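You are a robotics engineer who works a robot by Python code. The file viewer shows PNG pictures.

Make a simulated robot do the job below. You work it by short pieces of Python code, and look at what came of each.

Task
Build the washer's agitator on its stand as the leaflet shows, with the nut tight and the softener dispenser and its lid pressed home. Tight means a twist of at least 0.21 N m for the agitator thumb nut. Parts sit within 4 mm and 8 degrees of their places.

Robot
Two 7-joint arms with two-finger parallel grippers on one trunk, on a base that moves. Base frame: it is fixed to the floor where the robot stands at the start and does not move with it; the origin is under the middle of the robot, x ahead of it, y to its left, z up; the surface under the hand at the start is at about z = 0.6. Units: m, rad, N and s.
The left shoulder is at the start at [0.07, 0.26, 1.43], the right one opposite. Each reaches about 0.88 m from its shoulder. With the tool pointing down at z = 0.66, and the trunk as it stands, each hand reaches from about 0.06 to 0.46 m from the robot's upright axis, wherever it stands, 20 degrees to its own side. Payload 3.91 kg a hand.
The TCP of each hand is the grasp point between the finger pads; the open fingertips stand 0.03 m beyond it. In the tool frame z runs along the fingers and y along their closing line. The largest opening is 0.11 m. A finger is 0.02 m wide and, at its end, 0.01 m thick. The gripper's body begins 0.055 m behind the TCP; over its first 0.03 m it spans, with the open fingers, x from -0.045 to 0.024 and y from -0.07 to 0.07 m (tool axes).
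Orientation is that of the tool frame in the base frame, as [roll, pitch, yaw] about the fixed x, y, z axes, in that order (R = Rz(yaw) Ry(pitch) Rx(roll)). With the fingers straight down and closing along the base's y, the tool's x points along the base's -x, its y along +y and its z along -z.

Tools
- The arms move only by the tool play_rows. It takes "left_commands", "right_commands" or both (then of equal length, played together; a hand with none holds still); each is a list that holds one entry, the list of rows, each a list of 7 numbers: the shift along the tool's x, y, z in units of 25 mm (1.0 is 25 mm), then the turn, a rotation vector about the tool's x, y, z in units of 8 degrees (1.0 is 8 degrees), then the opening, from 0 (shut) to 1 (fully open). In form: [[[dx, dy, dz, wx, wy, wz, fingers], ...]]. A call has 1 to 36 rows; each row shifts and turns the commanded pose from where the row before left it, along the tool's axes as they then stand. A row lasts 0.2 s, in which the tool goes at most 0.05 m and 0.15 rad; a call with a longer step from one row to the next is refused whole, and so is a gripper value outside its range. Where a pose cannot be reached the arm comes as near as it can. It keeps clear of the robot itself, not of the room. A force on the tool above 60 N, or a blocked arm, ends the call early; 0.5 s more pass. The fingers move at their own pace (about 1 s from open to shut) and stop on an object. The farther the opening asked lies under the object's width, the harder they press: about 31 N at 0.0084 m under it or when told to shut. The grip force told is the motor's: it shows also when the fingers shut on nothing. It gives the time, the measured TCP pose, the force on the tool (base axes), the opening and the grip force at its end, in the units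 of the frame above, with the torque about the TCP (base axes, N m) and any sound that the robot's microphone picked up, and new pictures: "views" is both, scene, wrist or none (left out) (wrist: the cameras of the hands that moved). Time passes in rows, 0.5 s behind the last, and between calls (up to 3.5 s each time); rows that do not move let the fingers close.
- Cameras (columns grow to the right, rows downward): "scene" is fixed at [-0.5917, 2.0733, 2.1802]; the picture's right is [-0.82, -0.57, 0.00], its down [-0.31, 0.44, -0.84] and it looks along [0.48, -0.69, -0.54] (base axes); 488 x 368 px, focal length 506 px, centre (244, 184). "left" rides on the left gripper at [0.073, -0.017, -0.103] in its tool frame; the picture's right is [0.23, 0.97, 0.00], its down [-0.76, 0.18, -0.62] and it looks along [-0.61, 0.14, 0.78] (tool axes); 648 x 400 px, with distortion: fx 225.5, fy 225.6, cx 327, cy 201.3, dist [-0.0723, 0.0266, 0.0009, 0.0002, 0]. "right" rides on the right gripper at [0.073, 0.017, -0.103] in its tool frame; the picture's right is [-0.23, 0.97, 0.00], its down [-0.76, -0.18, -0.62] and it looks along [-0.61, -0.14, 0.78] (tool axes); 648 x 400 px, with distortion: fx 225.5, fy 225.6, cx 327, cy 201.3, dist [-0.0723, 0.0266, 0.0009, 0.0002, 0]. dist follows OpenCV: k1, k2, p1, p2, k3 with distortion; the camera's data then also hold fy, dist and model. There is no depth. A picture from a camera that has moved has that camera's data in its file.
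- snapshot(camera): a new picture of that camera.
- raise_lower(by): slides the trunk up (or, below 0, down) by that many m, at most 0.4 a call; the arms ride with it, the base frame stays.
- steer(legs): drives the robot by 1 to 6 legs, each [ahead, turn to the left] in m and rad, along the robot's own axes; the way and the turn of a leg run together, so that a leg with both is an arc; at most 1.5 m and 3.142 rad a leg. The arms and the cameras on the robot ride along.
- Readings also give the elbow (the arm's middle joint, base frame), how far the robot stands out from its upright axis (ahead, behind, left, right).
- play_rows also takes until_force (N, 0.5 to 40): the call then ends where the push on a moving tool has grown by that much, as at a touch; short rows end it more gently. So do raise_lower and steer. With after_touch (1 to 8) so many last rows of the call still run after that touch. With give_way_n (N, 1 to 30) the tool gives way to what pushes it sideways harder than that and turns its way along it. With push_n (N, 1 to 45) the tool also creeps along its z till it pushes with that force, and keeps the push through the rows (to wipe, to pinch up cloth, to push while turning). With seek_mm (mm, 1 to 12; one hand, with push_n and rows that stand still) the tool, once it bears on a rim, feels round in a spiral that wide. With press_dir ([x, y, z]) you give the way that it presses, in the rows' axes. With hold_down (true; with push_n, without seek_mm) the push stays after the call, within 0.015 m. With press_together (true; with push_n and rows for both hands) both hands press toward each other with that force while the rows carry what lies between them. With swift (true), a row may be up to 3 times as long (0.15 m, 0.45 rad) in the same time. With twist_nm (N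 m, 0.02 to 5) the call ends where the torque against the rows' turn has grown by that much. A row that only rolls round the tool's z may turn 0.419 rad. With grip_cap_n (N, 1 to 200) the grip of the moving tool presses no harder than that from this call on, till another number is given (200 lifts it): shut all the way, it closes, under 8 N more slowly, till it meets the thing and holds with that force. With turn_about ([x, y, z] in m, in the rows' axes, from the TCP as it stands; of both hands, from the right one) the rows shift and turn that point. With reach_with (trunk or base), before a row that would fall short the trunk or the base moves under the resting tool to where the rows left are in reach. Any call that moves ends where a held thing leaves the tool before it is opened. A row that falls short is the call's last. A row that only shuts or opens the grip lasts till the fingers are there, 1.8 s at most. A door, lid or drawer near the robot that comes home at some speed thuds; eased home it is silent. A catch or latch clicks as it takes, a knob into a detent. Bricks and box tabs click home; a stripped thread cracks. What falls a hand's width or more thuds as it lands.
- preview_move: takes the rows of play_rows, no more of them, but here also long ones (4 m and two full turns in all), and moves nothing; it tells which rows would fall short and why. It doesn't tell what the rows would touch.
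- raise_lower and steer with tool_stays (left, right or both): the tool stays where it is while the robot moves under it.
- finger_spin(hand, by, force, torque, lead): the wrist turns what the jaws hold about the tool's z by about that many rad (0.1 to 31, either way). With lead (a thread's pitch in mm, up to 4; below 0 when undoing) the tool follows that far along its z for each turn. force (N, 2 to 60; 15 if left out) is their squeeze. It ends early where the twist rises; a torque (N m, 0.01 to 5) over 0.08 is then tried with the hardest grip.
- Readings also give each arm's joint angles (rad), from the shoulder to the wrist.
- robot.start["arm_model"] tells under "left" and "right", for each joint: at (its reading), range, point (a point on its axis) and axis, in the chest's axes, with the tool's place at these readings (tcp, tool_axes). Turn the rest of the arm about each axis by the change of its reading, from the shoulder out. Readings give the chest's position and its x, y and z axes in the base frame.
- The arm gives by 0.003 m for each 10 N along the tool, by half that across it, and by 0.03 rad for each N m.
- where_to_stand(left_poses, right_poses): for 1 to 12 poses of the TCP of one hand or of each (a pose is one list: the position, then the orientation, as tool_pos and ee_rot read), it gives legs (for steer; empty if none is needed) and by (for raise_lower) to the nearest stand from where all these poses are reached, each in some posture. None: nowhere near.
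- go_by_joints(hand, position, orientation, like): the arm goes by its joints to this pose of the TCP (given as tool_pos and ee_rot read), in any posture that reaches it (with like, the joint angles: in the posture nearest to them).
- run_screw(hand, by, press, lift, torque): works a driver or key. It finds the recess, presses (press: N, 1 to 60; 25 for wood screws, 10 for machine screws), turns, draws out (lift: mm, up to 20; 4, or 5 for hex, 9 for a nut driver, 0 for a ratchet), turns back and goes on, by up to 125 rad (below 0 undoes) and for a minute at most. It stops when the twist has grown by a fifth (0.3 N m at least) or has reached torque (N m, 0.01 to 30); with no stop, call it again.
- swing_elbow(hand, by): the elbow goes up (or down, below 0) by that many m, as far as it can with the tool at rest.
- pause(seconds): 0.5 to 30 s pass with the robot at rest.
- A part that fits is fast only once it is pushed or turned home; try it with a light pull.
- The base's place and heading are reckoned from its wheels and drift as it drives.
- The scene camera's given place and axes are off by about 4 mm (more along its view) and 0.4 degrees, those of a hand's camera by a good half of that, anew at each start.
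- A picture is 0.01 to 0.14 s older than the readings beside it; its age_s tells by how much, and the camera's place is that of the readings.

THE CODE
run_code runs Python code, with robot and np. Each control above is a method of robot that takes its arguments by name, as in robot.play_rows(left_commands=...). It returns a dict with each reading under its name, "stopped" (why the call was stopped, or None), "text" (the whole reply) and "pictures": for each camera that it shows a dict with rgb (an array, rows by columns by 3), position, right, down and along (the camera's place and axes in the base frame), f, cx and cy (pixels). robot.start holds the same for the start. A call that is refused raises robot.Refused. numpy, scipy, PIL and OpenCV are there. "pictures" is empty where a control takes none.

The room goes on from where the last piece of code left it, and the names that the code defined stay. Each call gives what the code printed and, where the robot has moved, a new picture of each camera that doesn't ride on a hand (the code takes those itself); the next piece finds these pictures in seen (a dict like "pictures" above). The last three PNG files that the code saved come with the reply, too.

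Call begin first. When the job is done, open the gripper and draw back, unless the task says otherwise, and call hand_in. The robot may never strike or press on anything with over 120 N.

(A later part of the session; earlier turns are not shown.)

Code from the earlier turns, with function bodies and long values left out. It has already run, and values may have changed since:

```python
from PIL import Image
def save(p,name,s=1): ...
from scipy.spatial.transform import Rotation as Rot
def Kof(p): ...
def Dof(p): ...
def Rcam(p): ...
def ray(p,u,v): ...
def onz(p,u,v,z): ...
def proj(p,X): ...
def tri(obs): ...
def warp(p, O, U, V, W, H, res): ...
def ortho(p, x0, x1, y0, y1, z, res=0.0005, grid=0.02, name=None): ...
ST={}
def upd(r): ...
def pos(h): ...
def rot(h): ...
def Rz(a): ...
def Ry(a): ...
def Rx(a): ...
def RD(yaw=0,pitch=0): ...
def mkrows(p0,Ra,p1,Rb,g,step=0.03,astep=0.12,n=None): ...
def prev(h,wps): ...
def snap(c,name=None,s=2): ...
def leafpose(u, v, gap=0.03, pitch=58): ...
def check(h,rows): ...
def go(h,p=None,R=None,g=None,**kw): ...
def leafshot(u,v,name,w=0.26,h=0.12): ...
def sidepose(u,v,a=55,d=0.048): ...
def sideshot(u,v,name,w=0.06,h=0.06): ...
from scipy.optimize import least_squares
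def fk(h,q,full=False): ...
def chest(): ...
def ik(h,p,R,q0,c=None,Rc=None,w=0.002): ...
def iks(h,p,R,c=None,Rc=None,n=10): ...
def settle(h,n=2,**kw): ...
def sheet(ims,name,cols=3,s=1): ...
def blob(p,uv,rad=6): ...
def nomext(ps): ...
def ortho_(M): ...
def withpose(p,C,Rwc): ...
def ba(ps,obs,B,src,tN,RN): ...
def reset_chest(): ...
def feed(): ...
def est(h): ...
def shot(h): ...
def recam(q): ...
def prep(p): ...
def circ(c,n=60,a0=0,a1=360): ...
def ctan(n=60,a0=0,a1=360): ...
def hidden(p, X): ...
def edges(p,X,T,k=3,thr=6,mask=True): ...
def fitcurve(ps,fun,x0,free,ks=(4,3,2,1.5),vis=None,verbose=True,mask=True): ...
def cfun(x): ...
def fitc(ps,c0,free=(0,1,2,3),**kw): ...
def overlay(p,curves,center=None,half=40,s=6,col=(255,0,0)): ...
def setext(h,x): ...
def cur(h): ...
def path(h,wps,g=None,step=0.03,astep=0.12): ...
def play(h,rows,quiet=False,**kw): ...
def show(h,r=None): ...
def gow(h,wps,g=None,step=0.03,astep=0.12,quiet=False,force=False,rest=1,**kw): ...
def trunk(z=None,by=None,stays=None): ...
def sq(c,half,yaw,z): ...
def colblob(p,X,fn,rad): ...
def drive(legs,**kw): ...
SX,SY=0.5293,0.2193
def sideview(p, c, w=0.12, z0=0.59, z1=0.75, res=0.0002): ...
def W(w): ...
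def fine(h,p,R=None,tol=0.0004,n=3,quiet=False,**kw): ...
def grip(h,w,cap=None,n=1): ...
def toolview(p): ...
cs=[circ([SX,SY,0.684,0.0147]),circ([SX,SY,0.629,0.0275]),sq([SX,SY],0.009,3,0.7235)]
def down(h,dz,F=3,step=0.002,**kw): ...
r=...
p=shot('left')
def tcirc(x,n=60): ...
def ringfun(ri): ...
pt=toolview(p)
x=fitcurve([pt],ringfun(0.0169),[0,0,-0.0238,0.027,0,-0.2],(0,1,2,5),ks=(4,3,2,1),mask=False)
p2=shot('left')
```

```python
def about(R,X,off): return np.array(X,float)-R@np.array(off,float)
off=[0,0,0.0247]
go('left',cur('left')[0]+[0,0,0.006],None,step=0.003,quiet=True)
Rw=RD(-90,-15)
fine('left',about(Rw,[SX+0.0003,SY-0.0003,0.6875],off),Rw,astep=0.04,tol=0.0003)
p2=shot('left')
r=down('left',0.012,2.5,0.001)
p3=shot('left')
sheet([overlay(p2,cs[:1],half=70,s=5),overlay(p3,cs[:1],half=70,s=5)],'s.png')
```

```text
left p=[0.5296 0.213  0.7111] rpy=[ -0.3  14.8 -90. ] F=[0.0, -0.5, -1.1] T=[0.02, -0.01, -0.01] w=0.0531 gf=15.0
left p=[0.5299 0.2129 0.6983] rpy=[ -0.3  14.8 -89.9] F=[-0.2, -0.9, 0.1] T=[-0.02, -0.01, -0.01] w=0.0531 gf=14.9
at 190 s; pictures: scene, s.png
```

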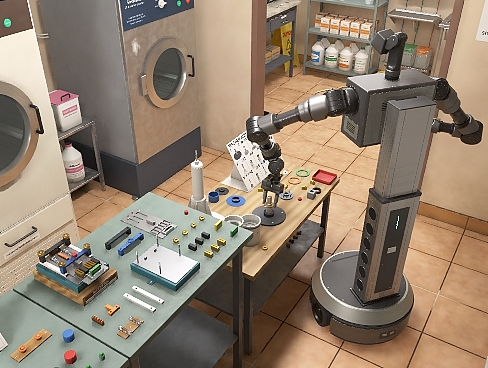

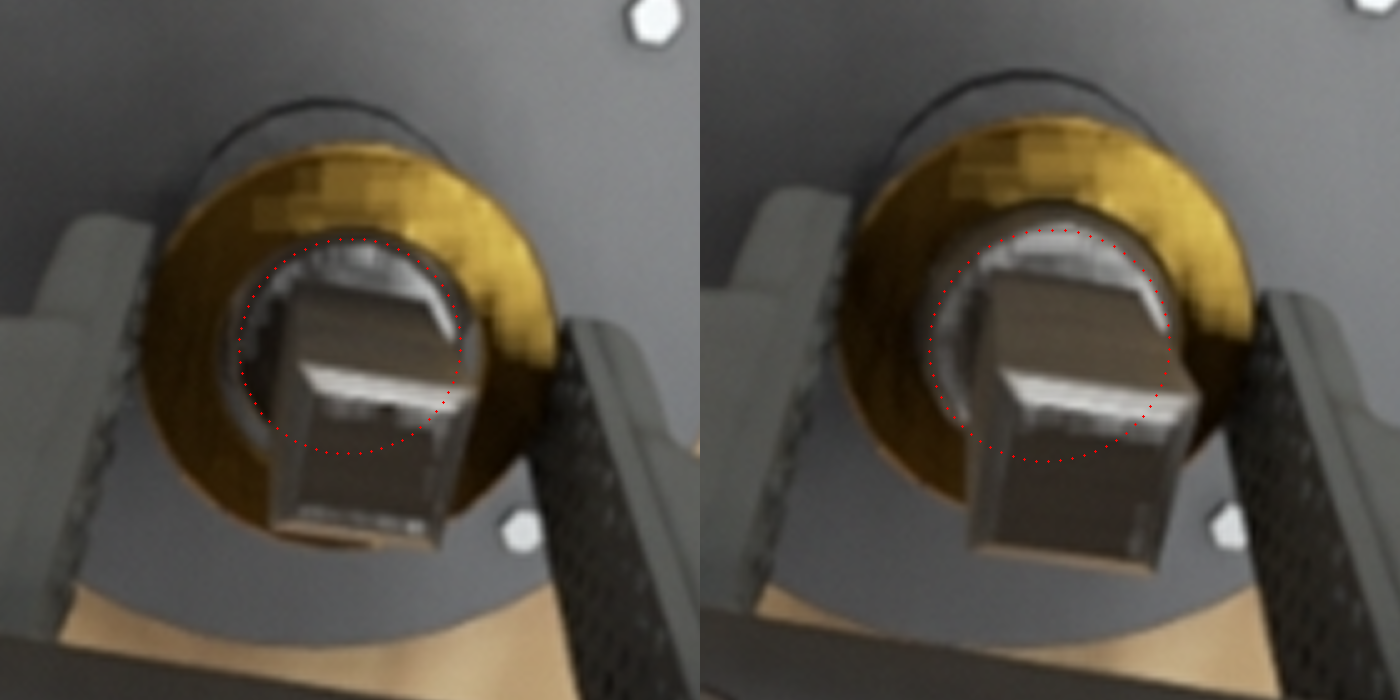

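```python
r=down('left',0.026,2.5,0.0015)
grip('left',0.07)
go('left',cur('left')[0]+[0,0,0.06],None,step=0.015)
go('left',[SX-0.04,SY+0.04,0.80],RD(-45,15))
p=shot('left')
sheet([overlay(p,[circ([SX,SY,0.632,0.027])],half=60,s=6),sideview(p,[SX,SY],z1=0.73)],'s.png')
```

```text
left p=[0.5291 0.2122 0.6722] rpy=[ -0.3  14.9 -90. ] F=[1.0, -0.3, -0.1] T=[0.02, -0.02, -0.01] w=0.0531 gf=15.1
left p=[0.529  0.2122 0.6721] rpy=[ -0.3  14.9 -90. ] F=[-0.1, 0.3, -0.1] T=[-0.02, 0.01, 0.05] w=0.0699 gf=0.1
left p=[0.5295 0.2111 0.7321] rpy=[ -0.3  14.8 -90. ] F=[0.1, 0.5, 0.5] T=[0.01, 0.02, -0.02] w=0.0699 gf=0.0
left p=[0.4898 0.2583 0.8003] rpy=[  0.3 -15.1 -45. ] F=[-0.6, -1.2, -0.7] T=[0.02, 0.02, -0.05] w=0.0699 gf=0.0
at 199 s; pictures: scene, s.png
```

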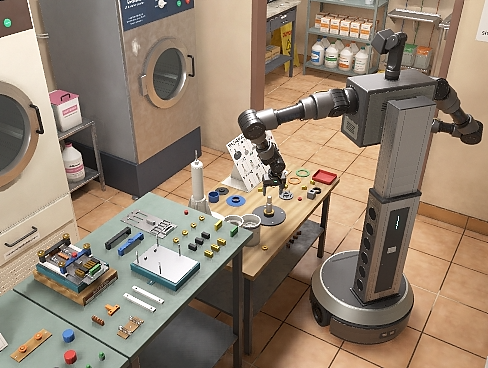

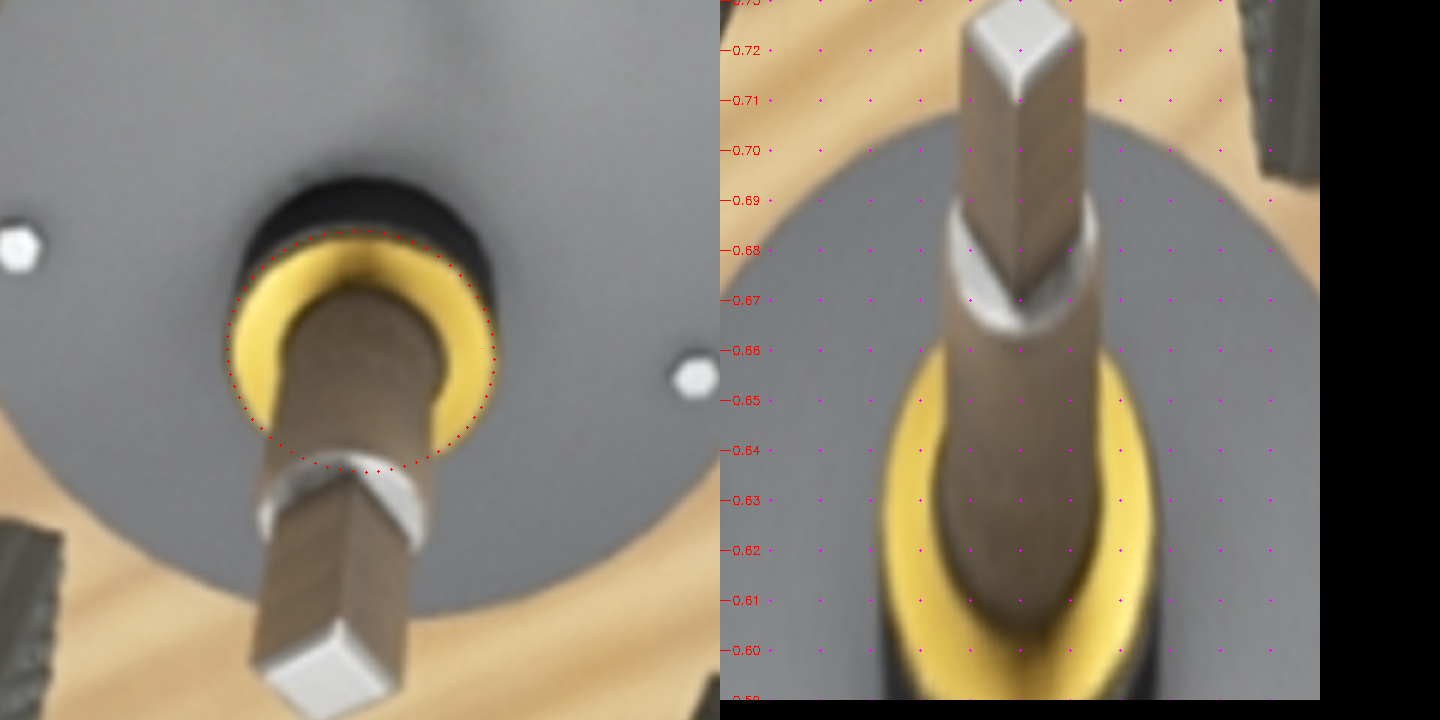

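```python
trunk(1.24,stays='left')
go('left',[0.48,0.05,0.82],RD(-90),g=1.0,quiet=True)
go('left',[0.43,-0.07,0.73],RD(-90)); A3=[shot('left')]
go('left',[0.43,-0.125,0.72],RD(-180)); A3.append(shot('left'))
go('left',[0.47,-0.12,0.71],RD(-180,15)); A3.append(shot('left'))
sheet([p['rgb'][:260] for p in A3],'s.png',cols=1,s=2)
```

```text
chest z 1.2417
left p=[ 0.4277 -0.07    0.7305] rpy=[ -0.1  -0.2 -90.1] F=[0.7, -0.6, 1.0] T=[0.01, 0.03, 0.02] w=0.1100 gf=0.0
left p=[ 0.4305 -0.1249  0.7228] rpy=[  -0.1   -0.1 -179.9] F=[0.4, 1.0, 0.0] T=[-0.01, 0.0, 0.05] w=0.1100 gf=0.2
left p=[ 0.4707 -0.1198  0.7125] rpy=[  0.2 -14.9 179.9] F=[-0.5, -0.5, 0.9] T=[0.03, -0.02, 0.02] w=0.1100 gf=0.0
at 209 s; pictures: scene, s.png
```

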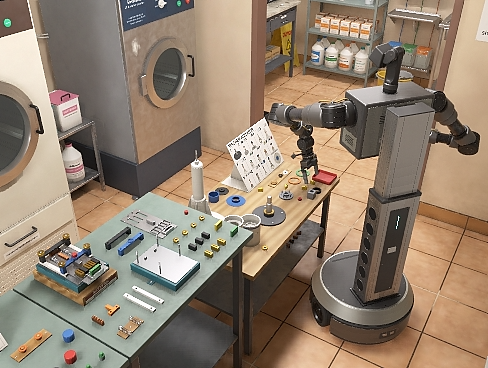

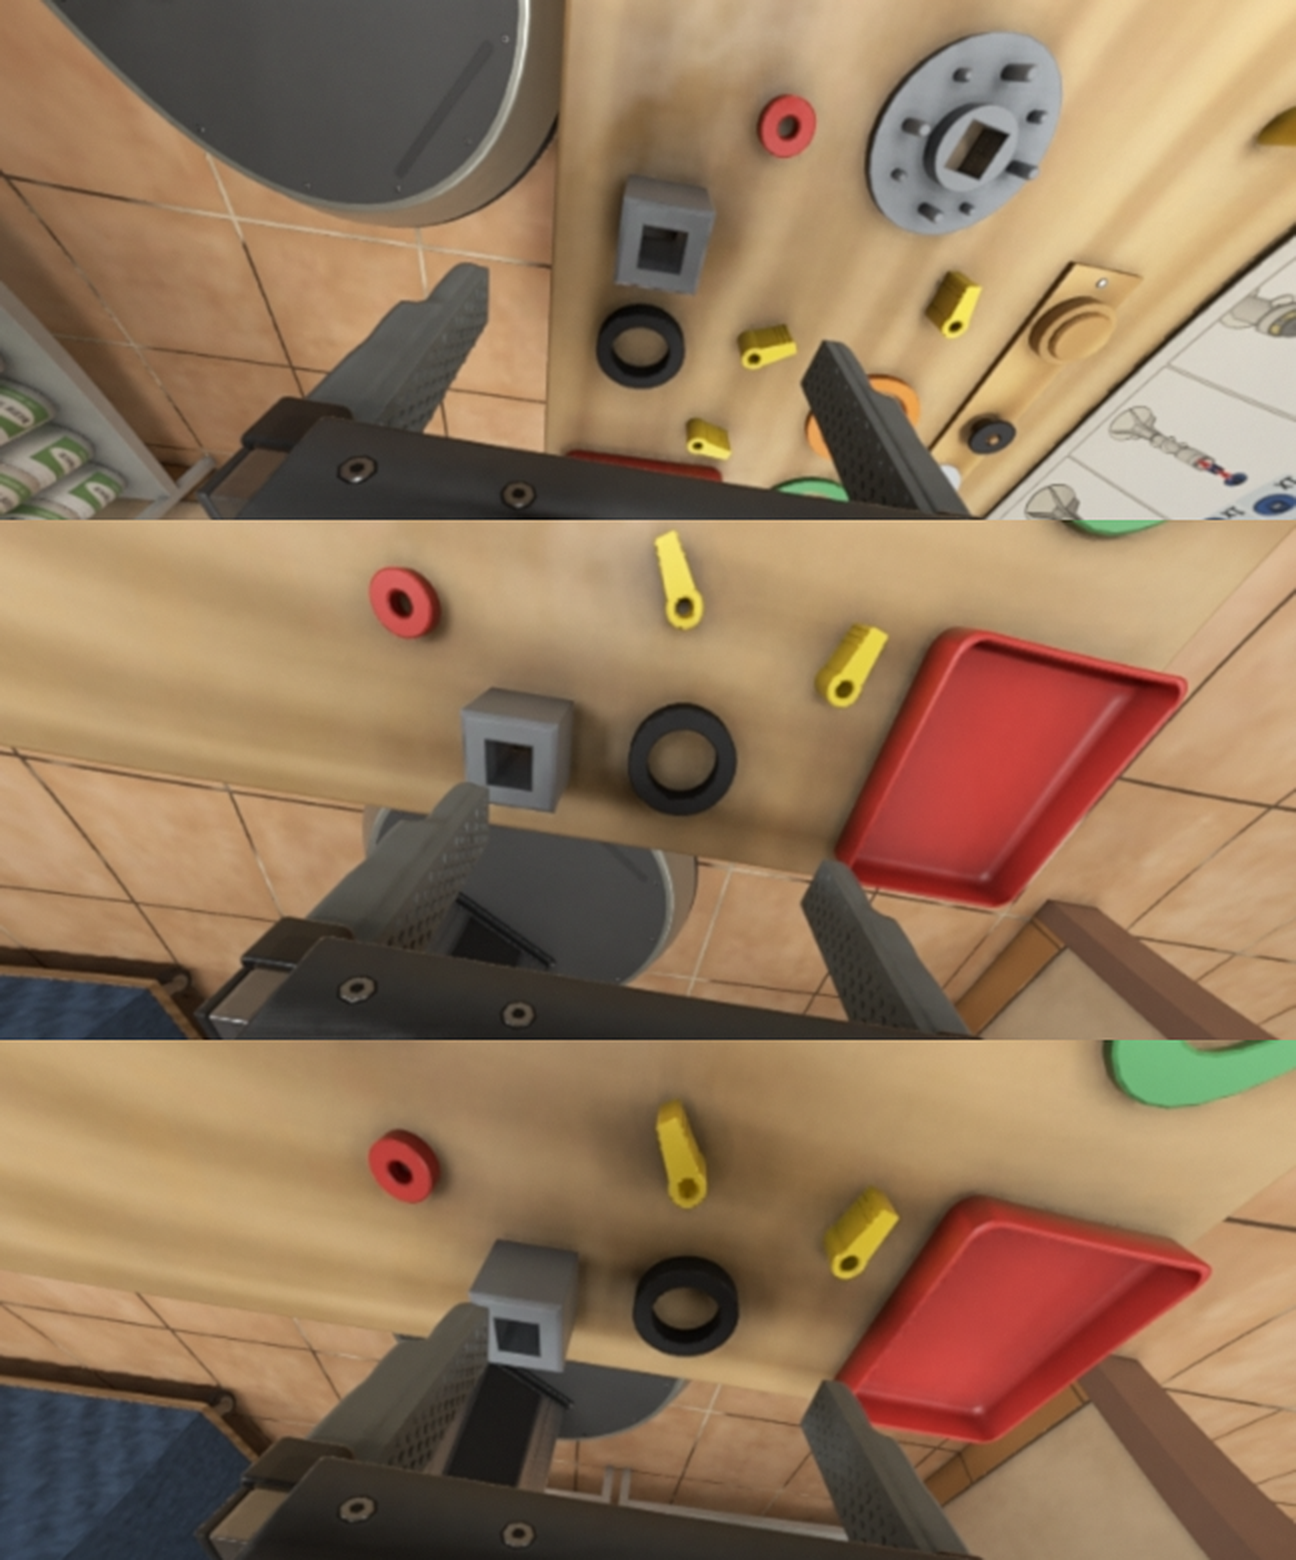

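```python
def fitv(ps,fun,x0,free,ks=(4,3,2,1.5),mask=True,verbose=True,thr=6):
    x=np.array(x0,float); free=list(free)
    for k in ks:
        E=[]; xr=x.copy()
        for p in ps:
            X,T=fun(p,x,xr); E.append(edges(p,X,T,k,mask=mask,thr=thr))
        def f(y):
            xx=x.copy(); xx[free]=y
            return np.concatenate([((proj(p,fun(p,xx,xr)[0])-e)*n).sum(1)[ok] for p,(e,n,ok) in zip(ps,E)])
        s=least_squares(f,x[free],loss='cauchy',f_scale=0.15*k,x_scale=1e-3); x[free]=s.x
    if verbose: print('fit',x,'n',len(s.fun),'med',np.median(np.abs(s.fun)).round(2),'inl',(np.abs(s.fun)<0.5).mean().round(2))
    return x
def ringsil(p,x,xr):
    # x: cx,cy,ztop,ro,ri,h   outline of a ring (ri<=0: no hole)
    out=[];T=[]
    for j,sg in ((3,1),(4,-1)):
        if xr[j]<=0: continue
        t=ctan(); nrm=np.stack([t[:,1],-t[:,0],0*t[:,0]],1)*sg
        facing=((p['position']-circ([xr[0],xr[1],xr[2],xr[j]]))*nrm).sum(1)>0
        X=circ([x[0],x[1],x[2],x[j]]); X[facing,2]-=x[5]; out.append(X); T.append(t)
    return np.concatenate(out),np.concatenate(T)
def polypts(V,n=8,m=0.15):
    X=[];T=[]
    for a,b in zip(V,np.roll(V,-1,0)):
        for s in np.linspace(m,1-m,n): X.append(a+(b-a)*s); T.append((b-a)/np.linalg.norm(b-a))
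    return np.array(X),np.array(T)
def blockfun(p,x,xr):
    # cx,cy,ztop,yaw(rad/10),half,halfhole
    a,b=polypts(sq(x,x[4],np.degrees(x[3]*10),x[2])); c,d=polypts(sq(x,x[5],np.degrees(x[3]*10),x[2])); return np.r_[a,c],np.r_[b,d]
c0=tri([(A3[0],641/2,347/2),(A3[1],682/2,(759-520)/2),(A3[2],686/2,(1305-1040)/2)]); print(c0)
seal=fitv(A3,ringsil,[c0[0][0],c0[0][1],0.61,0.025,0.017,0.01],range(6),ks=(3,2,1))
c0=tri([(A3[0],663/2,249/2),(A3[1],509/2,(766-520)/2),(A3[2],517/2,(1336-1040)/2)]); print(c0)
blk=fitv(A3,blockfun,list(c0[0])+[0.003,0.018,0.0095],range(6),ks=(3,2,1)); print(np.degrees(blk[3]*10))
sheet([overlay(p,[ringsil(p,seal,seal)[0]],half=40,s=6) for p in A3]+[overlay(p,[blockfun(p,blk,blk)[0]],half=40,s=6) for p in A3],'s.png')
```

```text
(array([ 0.4338, -0.1372,  0.6046]), [0.0003, 0.0004, 0.0004])
fit [ 0.4329 -0.1367  0.6121  0.0259  0.0167  0.0114] n 348 med 0.1 inl 0.95
(array([ 0.4282, -0.0633,  0.644 ]), [0.0003, 0.0006, 0.0003])
fit [ 0.428  -0.0633  0.644   0.0057  0.0186  0.0095] n 146 med 0.23 inl 0.83
3.272404223213418
at 209 s; pictures: s.png
```

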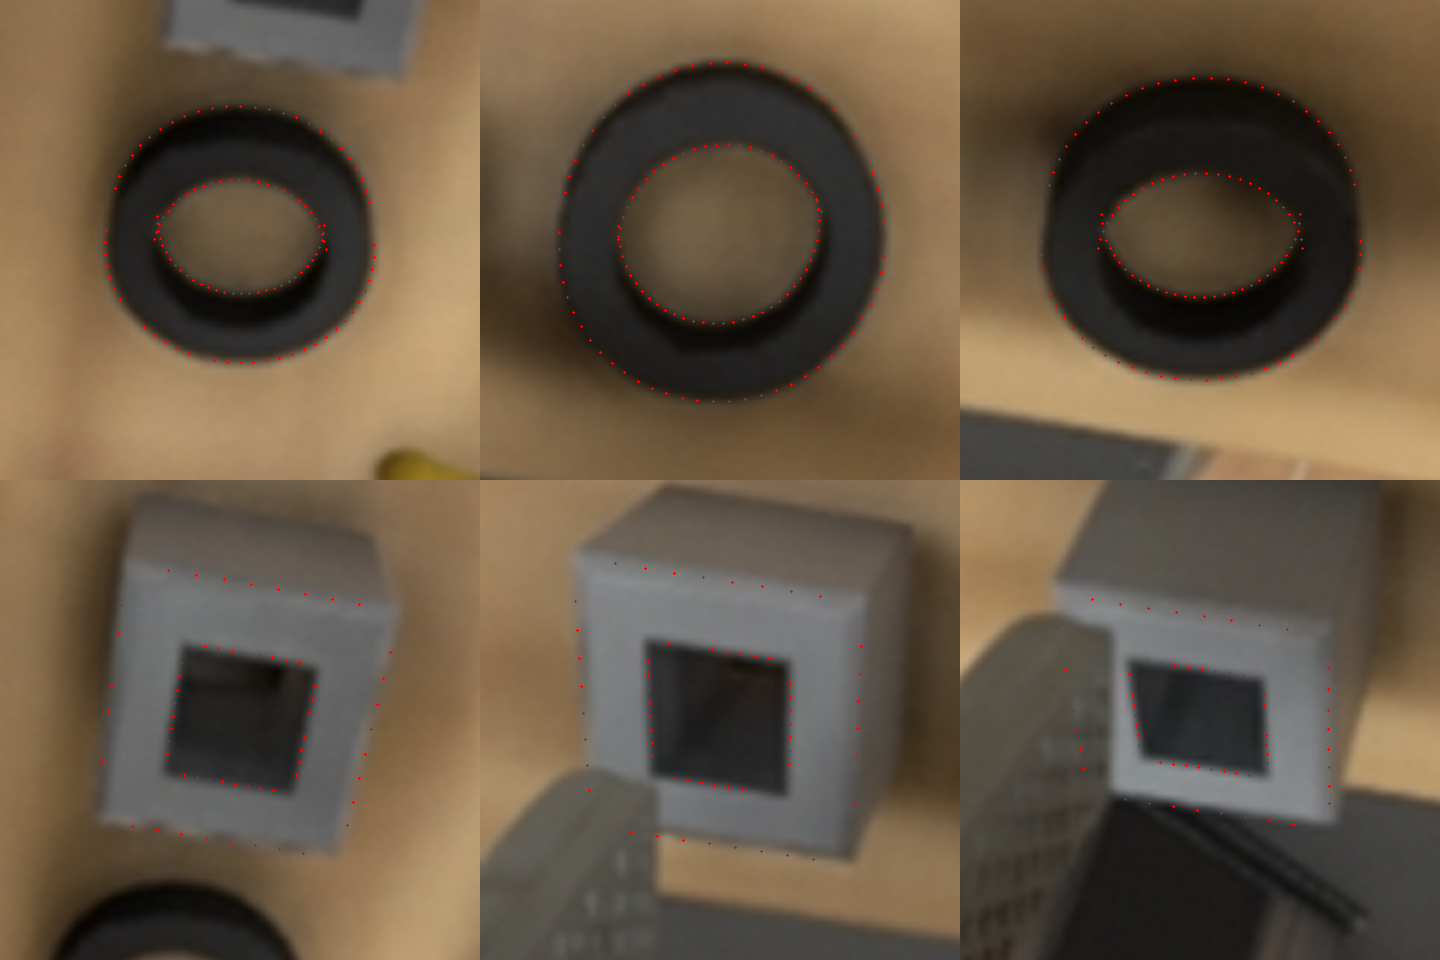

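```python
def sdown(h,xy,z_end,step=0.004,F=3,R=None,gain=0.7,log=True,sub=0.001):
    # descend in short guarded steps, correcting the sideways error on the way
    r=None
    for i in range(80):
        pe,Re=est(h); pc,Rc=cur(h)
        if pe[2]<=z_end+0.0005: break
        e=np.r_[np.array(xy)-pe[:2],0]; dz=min(step,pe[2]-z_end)
        Rn=Rc if R is None else Rot.from_rotvec(0.5*Rot.from_matrix(R@Re.T).as_rotvec()).as_matrix()@Rc
        r=go(h,pc+gain*np.clip(e,-0.0015,0.0015)-[0,0,dz],Rn,step=sub,until_force=F,rest=0,force=True,quiet=True)
        if log: print(np.round((est(h)[0]-np.r_[xy,0])*1000,1),end=' ')
        if r['stopped']: break
    if log: print()
    show(h); return r
Rg=RD(-110)
go('left',[seal[0],seal[1],0.70],Rg,g=W(0.066),rest=3)
fine('left',[seal[0],seal[1],0.66],Rg)
p=shot('left'); s2=fitv([p],ringsil,seal,(0,1),ks=(3,2,1))
xy=(seal[:2]+s2[:2])/2
assert np.linalg.norm(seal[:2]-s2[:2])<0.002
sdown('left',xy,0.632,step=0.007,R=Rg,sub=0.003)
grip('left',0,cap=20)
go('left',cur('left')[0]+[0,0,0.10],None,step=0.015)
pt=toolview(shot('left')); sh=fitv([pt],ringsil,[0,0,-0.020,*seal[3:]],(0,1,2),ks=(3,2,1),mask=False)
Image.fromarray(overlay(pt,[ringsil(pt,sh,sh)[0]],half=70,s=5)).save('s.png')
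```

```text
left p=[ 0.4335 -0.1364  0.701 ] rpy=[   0.2   -0.1 -109.9] F=[-0.9, -0.7, 0.6] T=[-0.01, 0.0, 0.01] w=0.0662 gf=0.1
left p=[ 0.4328 -0.137   0.6596] rpy=[   0.1   -0.1 -109.9] F=[-0.1, 0.7, -0.2] T=[-0.02, -0.01, -0.01] w=0.0662 gf=0.0
fit [ 0.4334 -0.1363  0.6121  0.0259  0.0167  0.0114] n 97 med 0.09 inl 0.94
[ -0.9  -0.  651.9] [ -0.1   0.9 645.8] [ -0.2  -0.3 639.2] [  0.2  -0.9 632.5] [  1.3  -0.6 631.1] 
left p=[ 0.4344 -0.1371  0.6311] rpy=[  -0.1    0.1 -110. ] F=[-1.1, 0.4, 0.0] T=[0.01, 0.03, 0.01] w=0.0662 gf=0.1
left p=[ 0.4334 -0.1375  0.6314] rpy=[  -0.2    0.1 -110.1] F=[-0.1, -0.6, 0.0] T=[0.0, -0.01, -0.01] w=0.0502 gf=17.6
left p=[ 0.4337 -0.1363  0.7314] rpy=[  -0.1    0.1 -110. ] F=[-0.7, 0.2, -0.8] T=[-0.02, -0.01, 0.01] w=0.0502 gf=18.6
fit [-0.0002 -0.0005 -0.0182  0.0259  0.0167  0.0114] n 114 med 0.14 inl 0.95
at 222 s; pictures: scene, s.png
```

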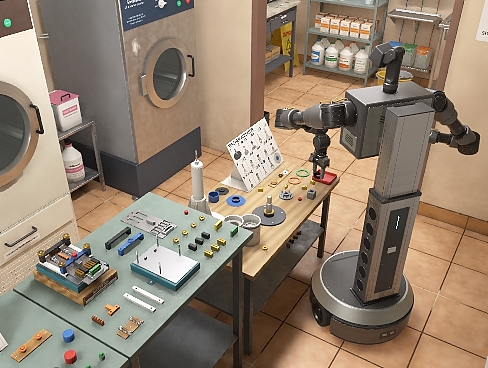

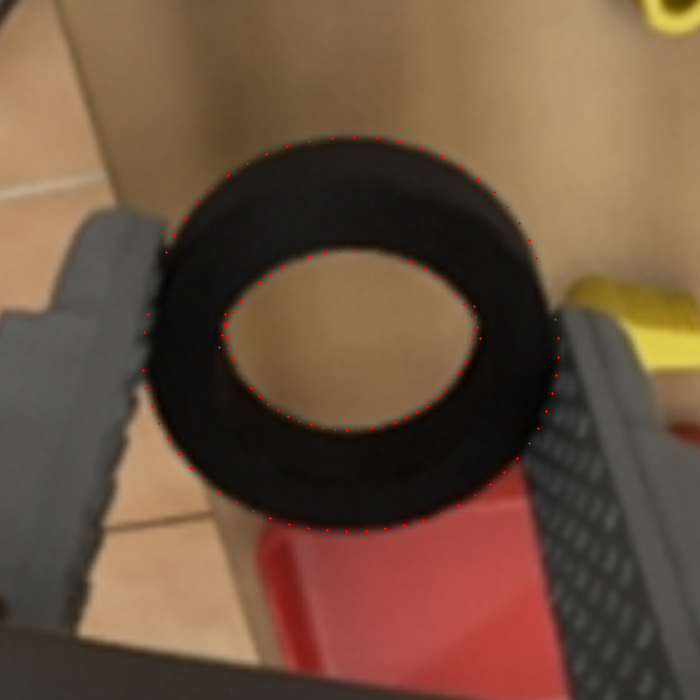

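```python
gow('left',[([0.45,-0.05,0.80],None),([SX,SY,0.80],RD(-90))],quiet=True)
fine('left',[SX,SY,0.768],RD(-90))
r=down('left',0.045,3,0.004)
fine('left',[SX+0.0003,SY,0.7185],RD(-90),tol=0.0003)
r=down('left',0.010,2.5,0.001)
p=shot('left'); Image.fromarray(overlay(p,cs[:1],half=70,s=5)).save('s.png')
```

```text
left p=[0.5291 0.2187 0.7682] rpy=[ -0.4  -0.3 -90. ] F=[-0.6, -0.4, -0.3] T=[-0.01, 0.02, -0.02] w=0.0502 gf=18.1
left p=[0.5301 0.2189 0.7241] rpy=[ -0.3  -0.2 -90. ] F=[0.5, 1.0, -0.2] T=[0.01, 0.0, 0.01] w=0.0502 gf=18.1
left p=[0.5301 0.219  0.7189] rpy=[  0.1   0.  -90. ] F=[-0.8, -0.3, 0.2] T=[-0.02, -0.03, 0.0] w=0.0502 gf=18.4
left p=[0.5302 0.2204 0.709 ] rpy=[  0.1   0.1 -89.9] F=[0.5, -0.3, 0.1] T=[0.0, 0.02, 0.01] w=0.0502 gf=18.1
at 236 s; pictures: scene, s.png
```

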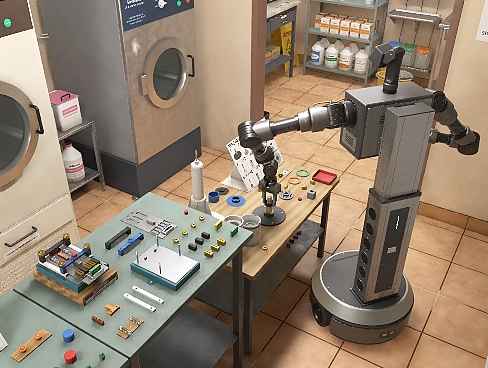

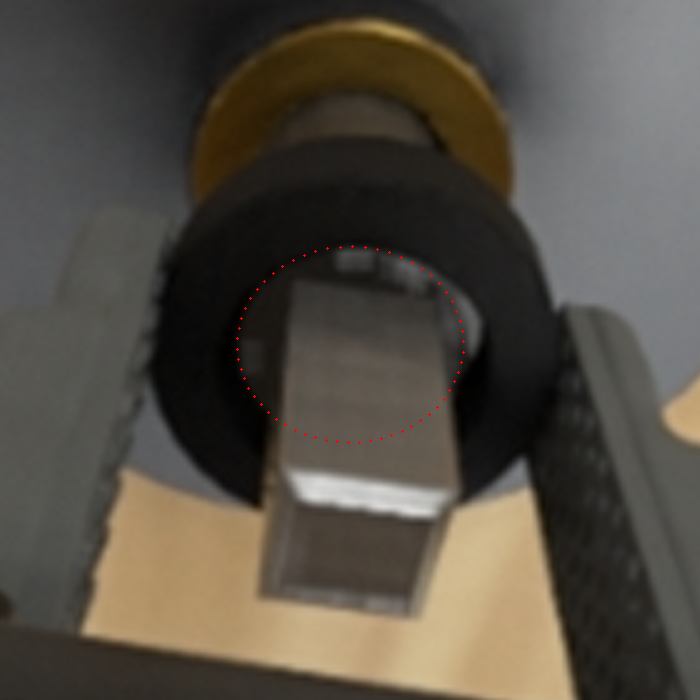

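```python
r=down('left',est('left')[0][2]-0.6745,4,0.002)
grip('left',0.07)
go('left',cur('left')[0]+[0,0,0.09],None,step=0.015)
go('left',[SX-0.04,SY+0.04,0.80],RD(-45,15))
p=shot('left')
x=fitc([p],[SX,SY,0.644,0.026],free=(0,1,2),ks=(3,2,1))
sheet([overlay(p,[circ([SX,SY,0.644,0.026])],half=60,s=6),sideview(p,[SX,SY],z1=0.73)],'s.png')
```

```text
left p=[0.5287 0.2187 0.6749] rpy=[  0.    0.1 -90. ] F=[0.1, 0.5, 0.8] T=[0.01, 0.0, 0.01] w=0.0502 gf=18.2
left p=[0.5287 0.2187 0.6749] rpy=[  0.    0.1 -90. ] F=[-0.6, -0.3, 0.7] T=[0.01, 0.0, 0.04] w=0.0702 gf=0.0
left p=[0.5298 0.2196 0.7649] rpy=[  0.1   0.1 -90. ] F=[-0.1, -0.3, -0.6] T=[-0.03, -0.02, 0.01] w=0.0702 gf=0.0
left p=[0.4906 0.2598 0.7996] rpy=[ -0.4 -14.9 -45.1] F=[-0.4, 0.3, 0.6] T=[-0.02, 0.0, 0.01] w=0.0702 gf=0.0
fit [0.5301 0.2172 0.6442 0.026 ] n 51 med 0.13 inl 0.88
at 244 s; pictures: scene, s.png
```

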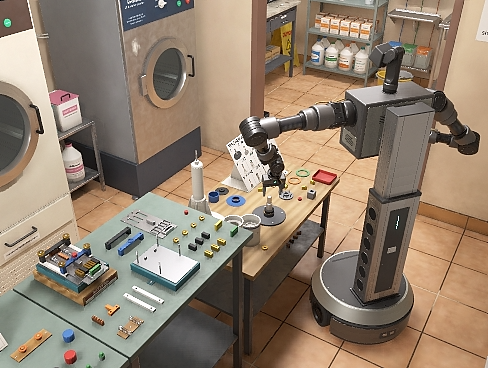

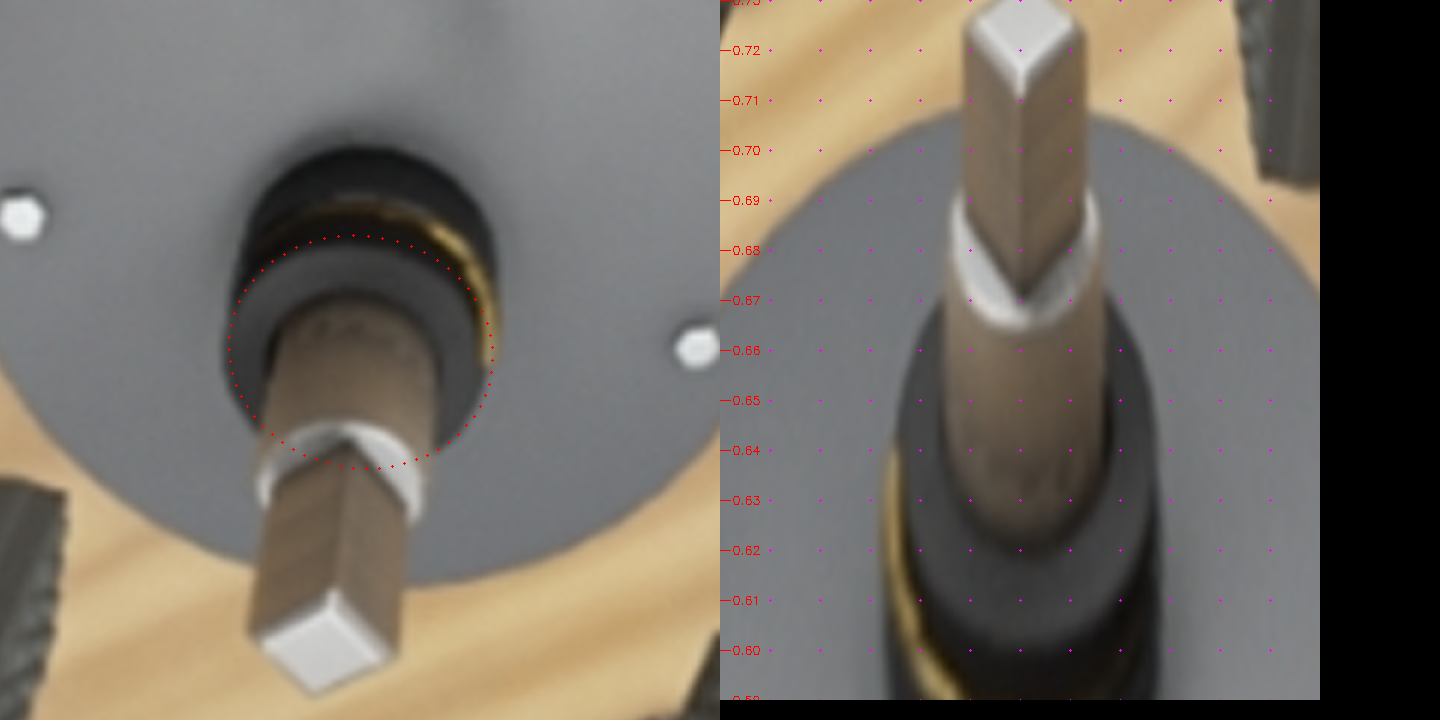

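```python
Rg=RD(-86.8)
gow('left',[([0.46,0.0,0.80],Rg),([blk[0],blk[1],0.72],Rg)],g=W(0.06),quiet=True)
fine('left',[blk[0],blk[1],0.69],Rg)
p=shot('left'); b2=fitv([p],blockfun,blk,(0,1,3),ks=(3,2,1))
assert np.linalg.norm(blk[:2]-b2[:2])<0.002
xy=(blk[:2]+b2[:2])/2
r=go('left',[xy[0],xy[1],0.648],Rg,step=0.005,until_force=4,rest=0)
fine('left',[xy[0],xy[1],0.645],Rg)
grip('left',0,cap=25)
go('left',cur('left')[0]+[0,0,0.08],None,step=0.015)
pt=toolview(shot('left')); bh=fitv([pt],blockfun,[0,0,-0.001,0,*blk[4:]],(0,1,3),ks=(3,2,1),mask=False)
Image.fromarray(overlay(pt,[blockfun(pt,bh,bh)[0]],half=70,s=5)).save('s.png')
```

```text
left p=[ 0.4279 -0.0631  0.6902] rpy=[ -0.   -0.2 -86.9] F=[0.0, -0.5, 0.1] T=[-0.01, -0.01, -0.03] w=0.0602 gf=0.1
fit [ 0.4282 -0.0642  0.644   0.0041  0.0186  0.0095] n 59 med 0.22 inl 0.68
left p=[ 0.4262 -0.0629  0.6484] rpy=[  0.    0.  -86.4] F=[0.2, -0.1, -0.1] T=[-0.01, -0.03, 0.0] w=0.0602 gf=0.0
left p=[ 0.4285 -0.0643  0.6436] rpy=[  0.   -0.1 -86.9] F=[0.1, 0.6, -0.4] T=[-0.03, -0.01, -0.01] w=0.0602 gf=0.1
left p=[ 0.4284 -0.0639  0.6433] rpy=[ -0.3   0.4 -86.9] F=[-0.4, -0.4, -0.6] T=[0.03, 0.01, -0.01] w=0.0375 gf=23.6
left p=[ 0.4285 -0.0641  0.7236] rpy=[ -0.3   0.4 -86.9] F=[0.1, 0.0, 0.3] T=[-0.03, -0.01, 0.01] w=0.0375 gf=22.9
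fit [ 0.0004 -0.0005 -0.001  -0.0009  0.0186  0.0095] n 45 med 0.36 inl 0.67
at 257 s; pictures: scene, s.png
```

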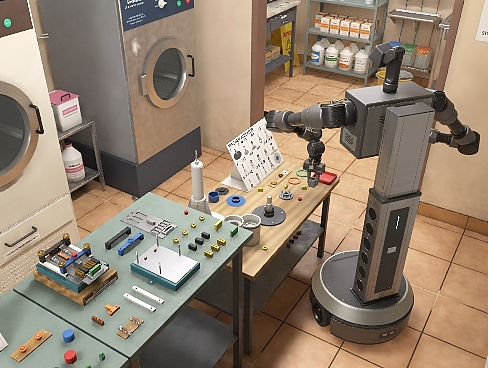

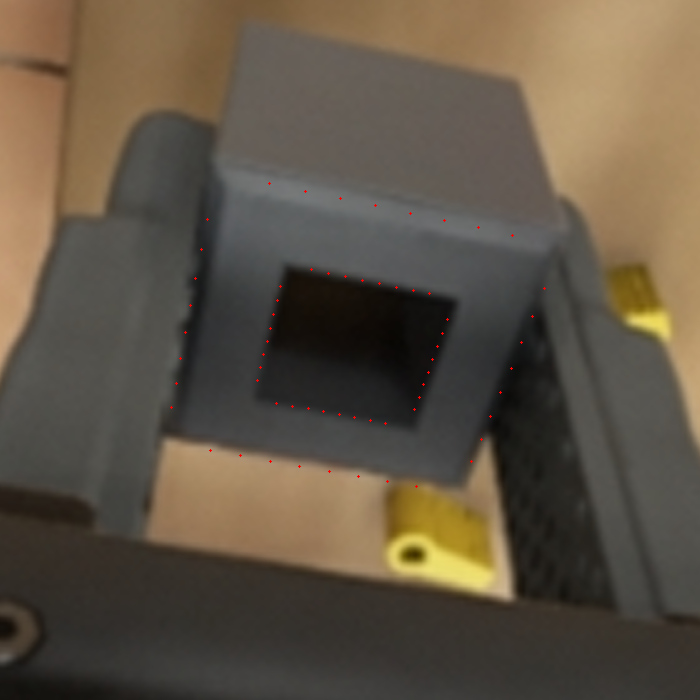

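```python
Rg=RD(-87)
gow('left',[([0.43,-0.06,0.81],None),([SX,SY,0.81],Rg)],quiet=True)
go('left',[SX,SY,0.78],Rg,quiet=True)
fine('left',[SX+0.0003,SY-0.0002,0.7725],Rg,tol=0.0003)
r=down('left',0.012,3,0.001)
p=shot('left'); Image.fromarray(overlay(p,cs[:1],half=70,s=5)).save('s.png')
```

```text
left p=[0.53   0.2202 0.7728] rpy=[  0.2  -0.2 -86.9] F=[0.8, 0.5, 0.3] T=[0.03, 0.0, 0.0] w=0.0375 gf=23.5
left p=[0.5298 0.2187 0.7612] rpy=[  0.2  -0.3 -86.9] F=[0.1, -0.6, -0.5] T=[0.04, -0.02, -0.01] w=0.0375 gf=23.2
at 266 s; pictures: scene, s.png
```

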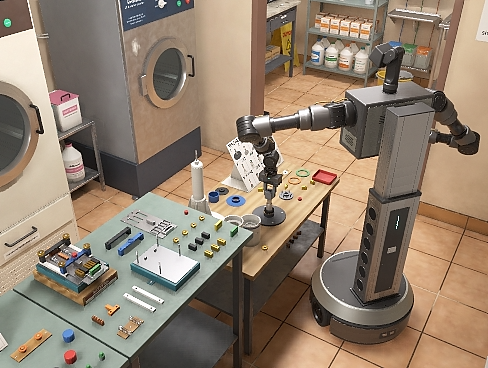

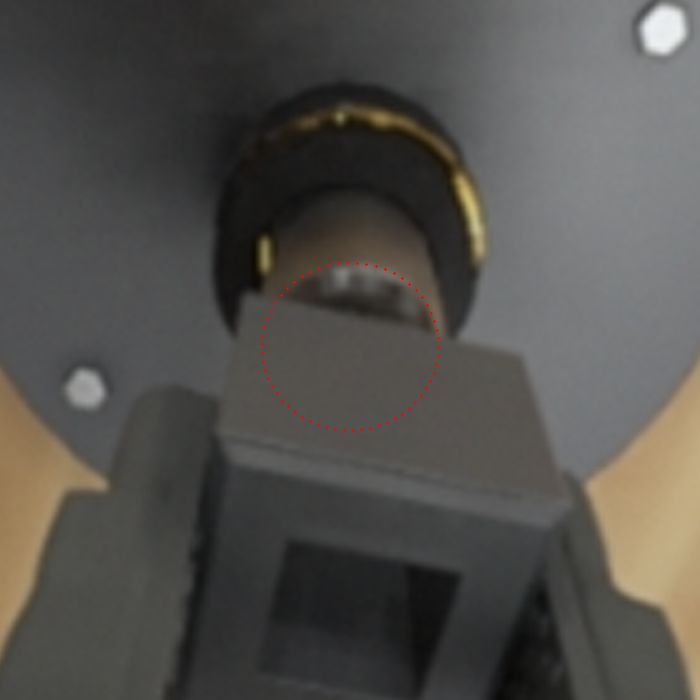

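```python
r=down('left',0.026,5,0.002)
if not r['stopped']: r=down('left',0.014,4,0.001)
print(est('left')[0])
if est('left')[0][2]<0.7305:
    grip('left',0.06)
    go('left',cur('left')[0]+[0,0,0.05],None,step=0.015)
    go('left',[SX-0.04,SY+0.04,0.80],RD(-45,15))
p=shot('left')
bb=fitv([p],blockfun,[SX,SY,0.728,0.0052,*blk[4:]],(0,1,2,3),ks=(3,2,1))
sheet([overlay(p,[blockfun(p,bb,bb)[0]],half=60,s=6),sideview(p,[SX,SY],z1=0.76)],'s.png')
```

```text
left p=[0.5285 0.2196 0.7358] rpy=[  0.2  -0.3 -87. ] F=[0.7, -2.5, 1.1] T=[-0.03, -0.05, -0.03] w=0.0375 gf=23.4
left p=[0.529  0.2185 0.7287] rpy=[  0.2  -0.2 -86.9] F=[0.0, 1.2, 0.2] T=[0.01, 0.03, -0.03] w=0.0375 gf=23.2 STOP:stopped in row 10 (left hand): the force on the tool changed by as much as was asked; the commanded pose now lies on the row's line, as far along as the tool got | stopped in row 10 (left hand): the force on the tool changed by as much as was asked; the commanded pose now lies on the row's line, as far along as the tool got
[0.529  0.2185 0.7287]
left p=[0.529  0.2185 0.7286] rpy=[  0.2  -0.2 -86.9] F=[0.8, 0.2, -0.6] T=[-0.02, 0.0, -0.02] w=0.0604 gf=0.1
left p=[0.5291 0.2189 0.7779] rpy=[  0.2  -0.3 -87. ] F=[0.0, 0.0, 0.2] T=[-0.01, 0.0, 0.02] w=0.0604 gf=0.0
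left p=[0.4907 0.2603 0.8002] rpy=[ -0.4 -15.  -45.1] F=[-0.2, -0.4, -0.5] T=[0.0, 0.0, 0.0] w=0.0604 gf=0.0
fit [0.5274 0.2198 0.7302 0.0053 0.0186 0.0095] n 60 med 0.13 inl 0.53
at 275 s; pictures: scene, s.png
```

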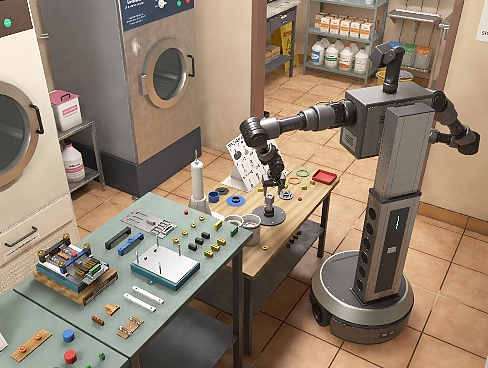

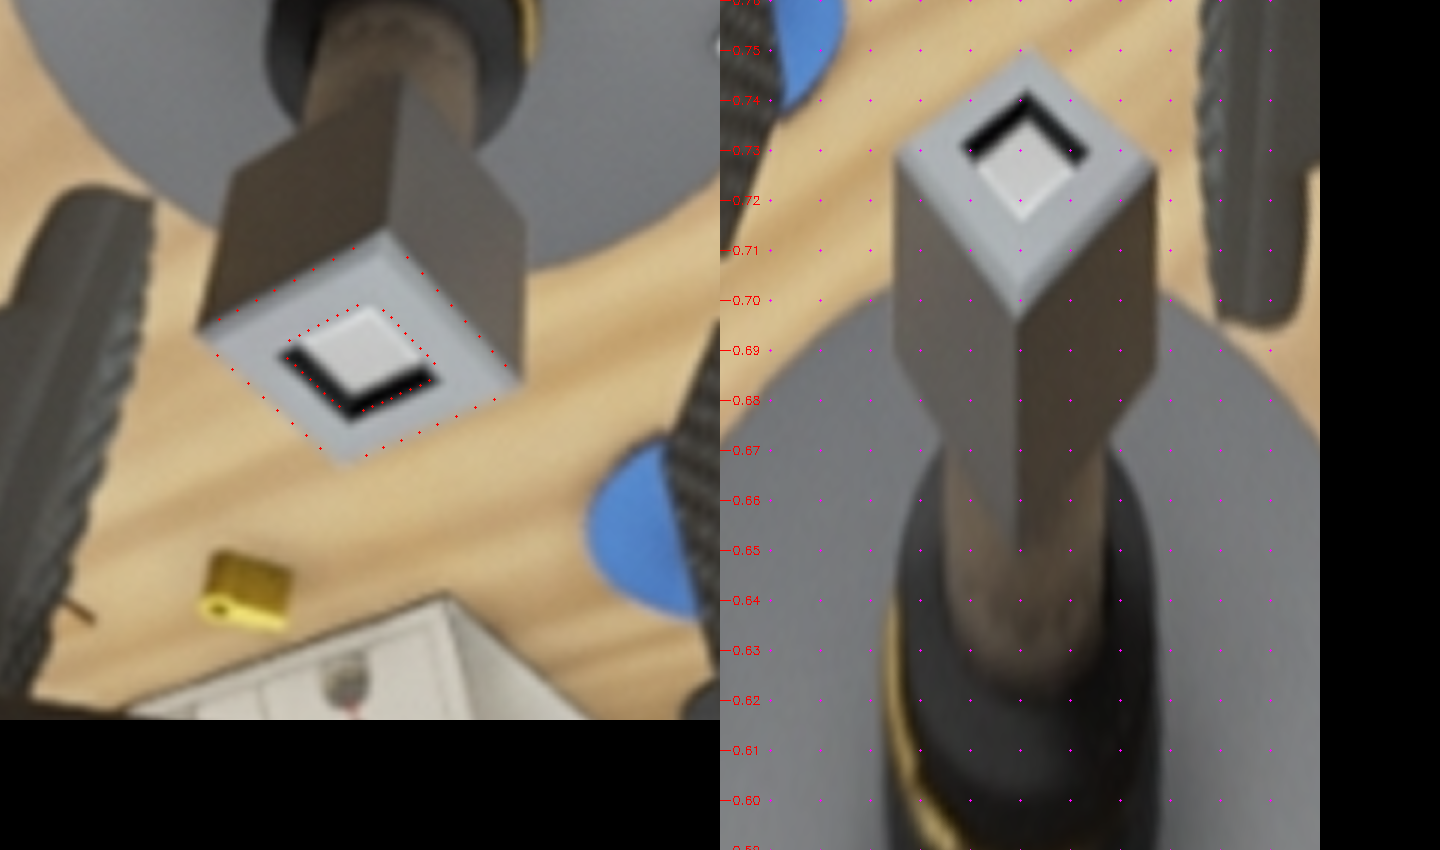

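```python
go('left',[0.66,0.22,0.84],RD(-30),g=1.0)
trunk(1.12,stays='left'); print(ST['left_elbow'],ST['right_tool_pos'])
go('left',[0.75,0.22,0.76],RD(0,5)); A4=[shot('left')]
go('left',[0.80,0.24,0.76],RD(-60,0)); A4.append(shot('left'))
go('left',[0.80,0.26,0.76],RD(-110,0)); A4.append(shot('left'))
print(ST['left_elbow'])
sheet([p['rgb'][:260] for p in A4],'s.png',cols=1,s=2)
```

```text
left p=[0.6609 0.2189 0.8392] rpy=[  0.1   0.1 -30.3] F=[0.0, -0.6, -0.8] T=[-0.02, -0.05, 0.0] w=0.1101 gf=0.0
chest z 1.1223
[0.5392, 0.4152, 1.1315] [0.1931, -0.5111, 0.8121]
left p=[0.7507 0.2195 0.76  ] rpy=[-0.1 -4.9  0.1] F=[0.0, -0.4, 0.1] T=[0.01, 0.01, 0.01] w=0.1101 gf=0.1
left p=[0.8005 0.2401 0.7597] rpy=[ -0.2  -0.1 -60.1] F=[0.2, 0.7, 0.2] T=[0.01, 0.01, 0.03] w=0.1101 gf=0.0
left p=[0.8008 0.2594 0.7609] rpy=[  -0.    -0.  -109.9] F=[0.5, -1.1, 0.3] T=[0.0, 0.01, 0.05] w=0.1101 gf=0.0
[0.5912, 0.3324, 1.1186]
at 285 s; pictures: scene, s.png
```

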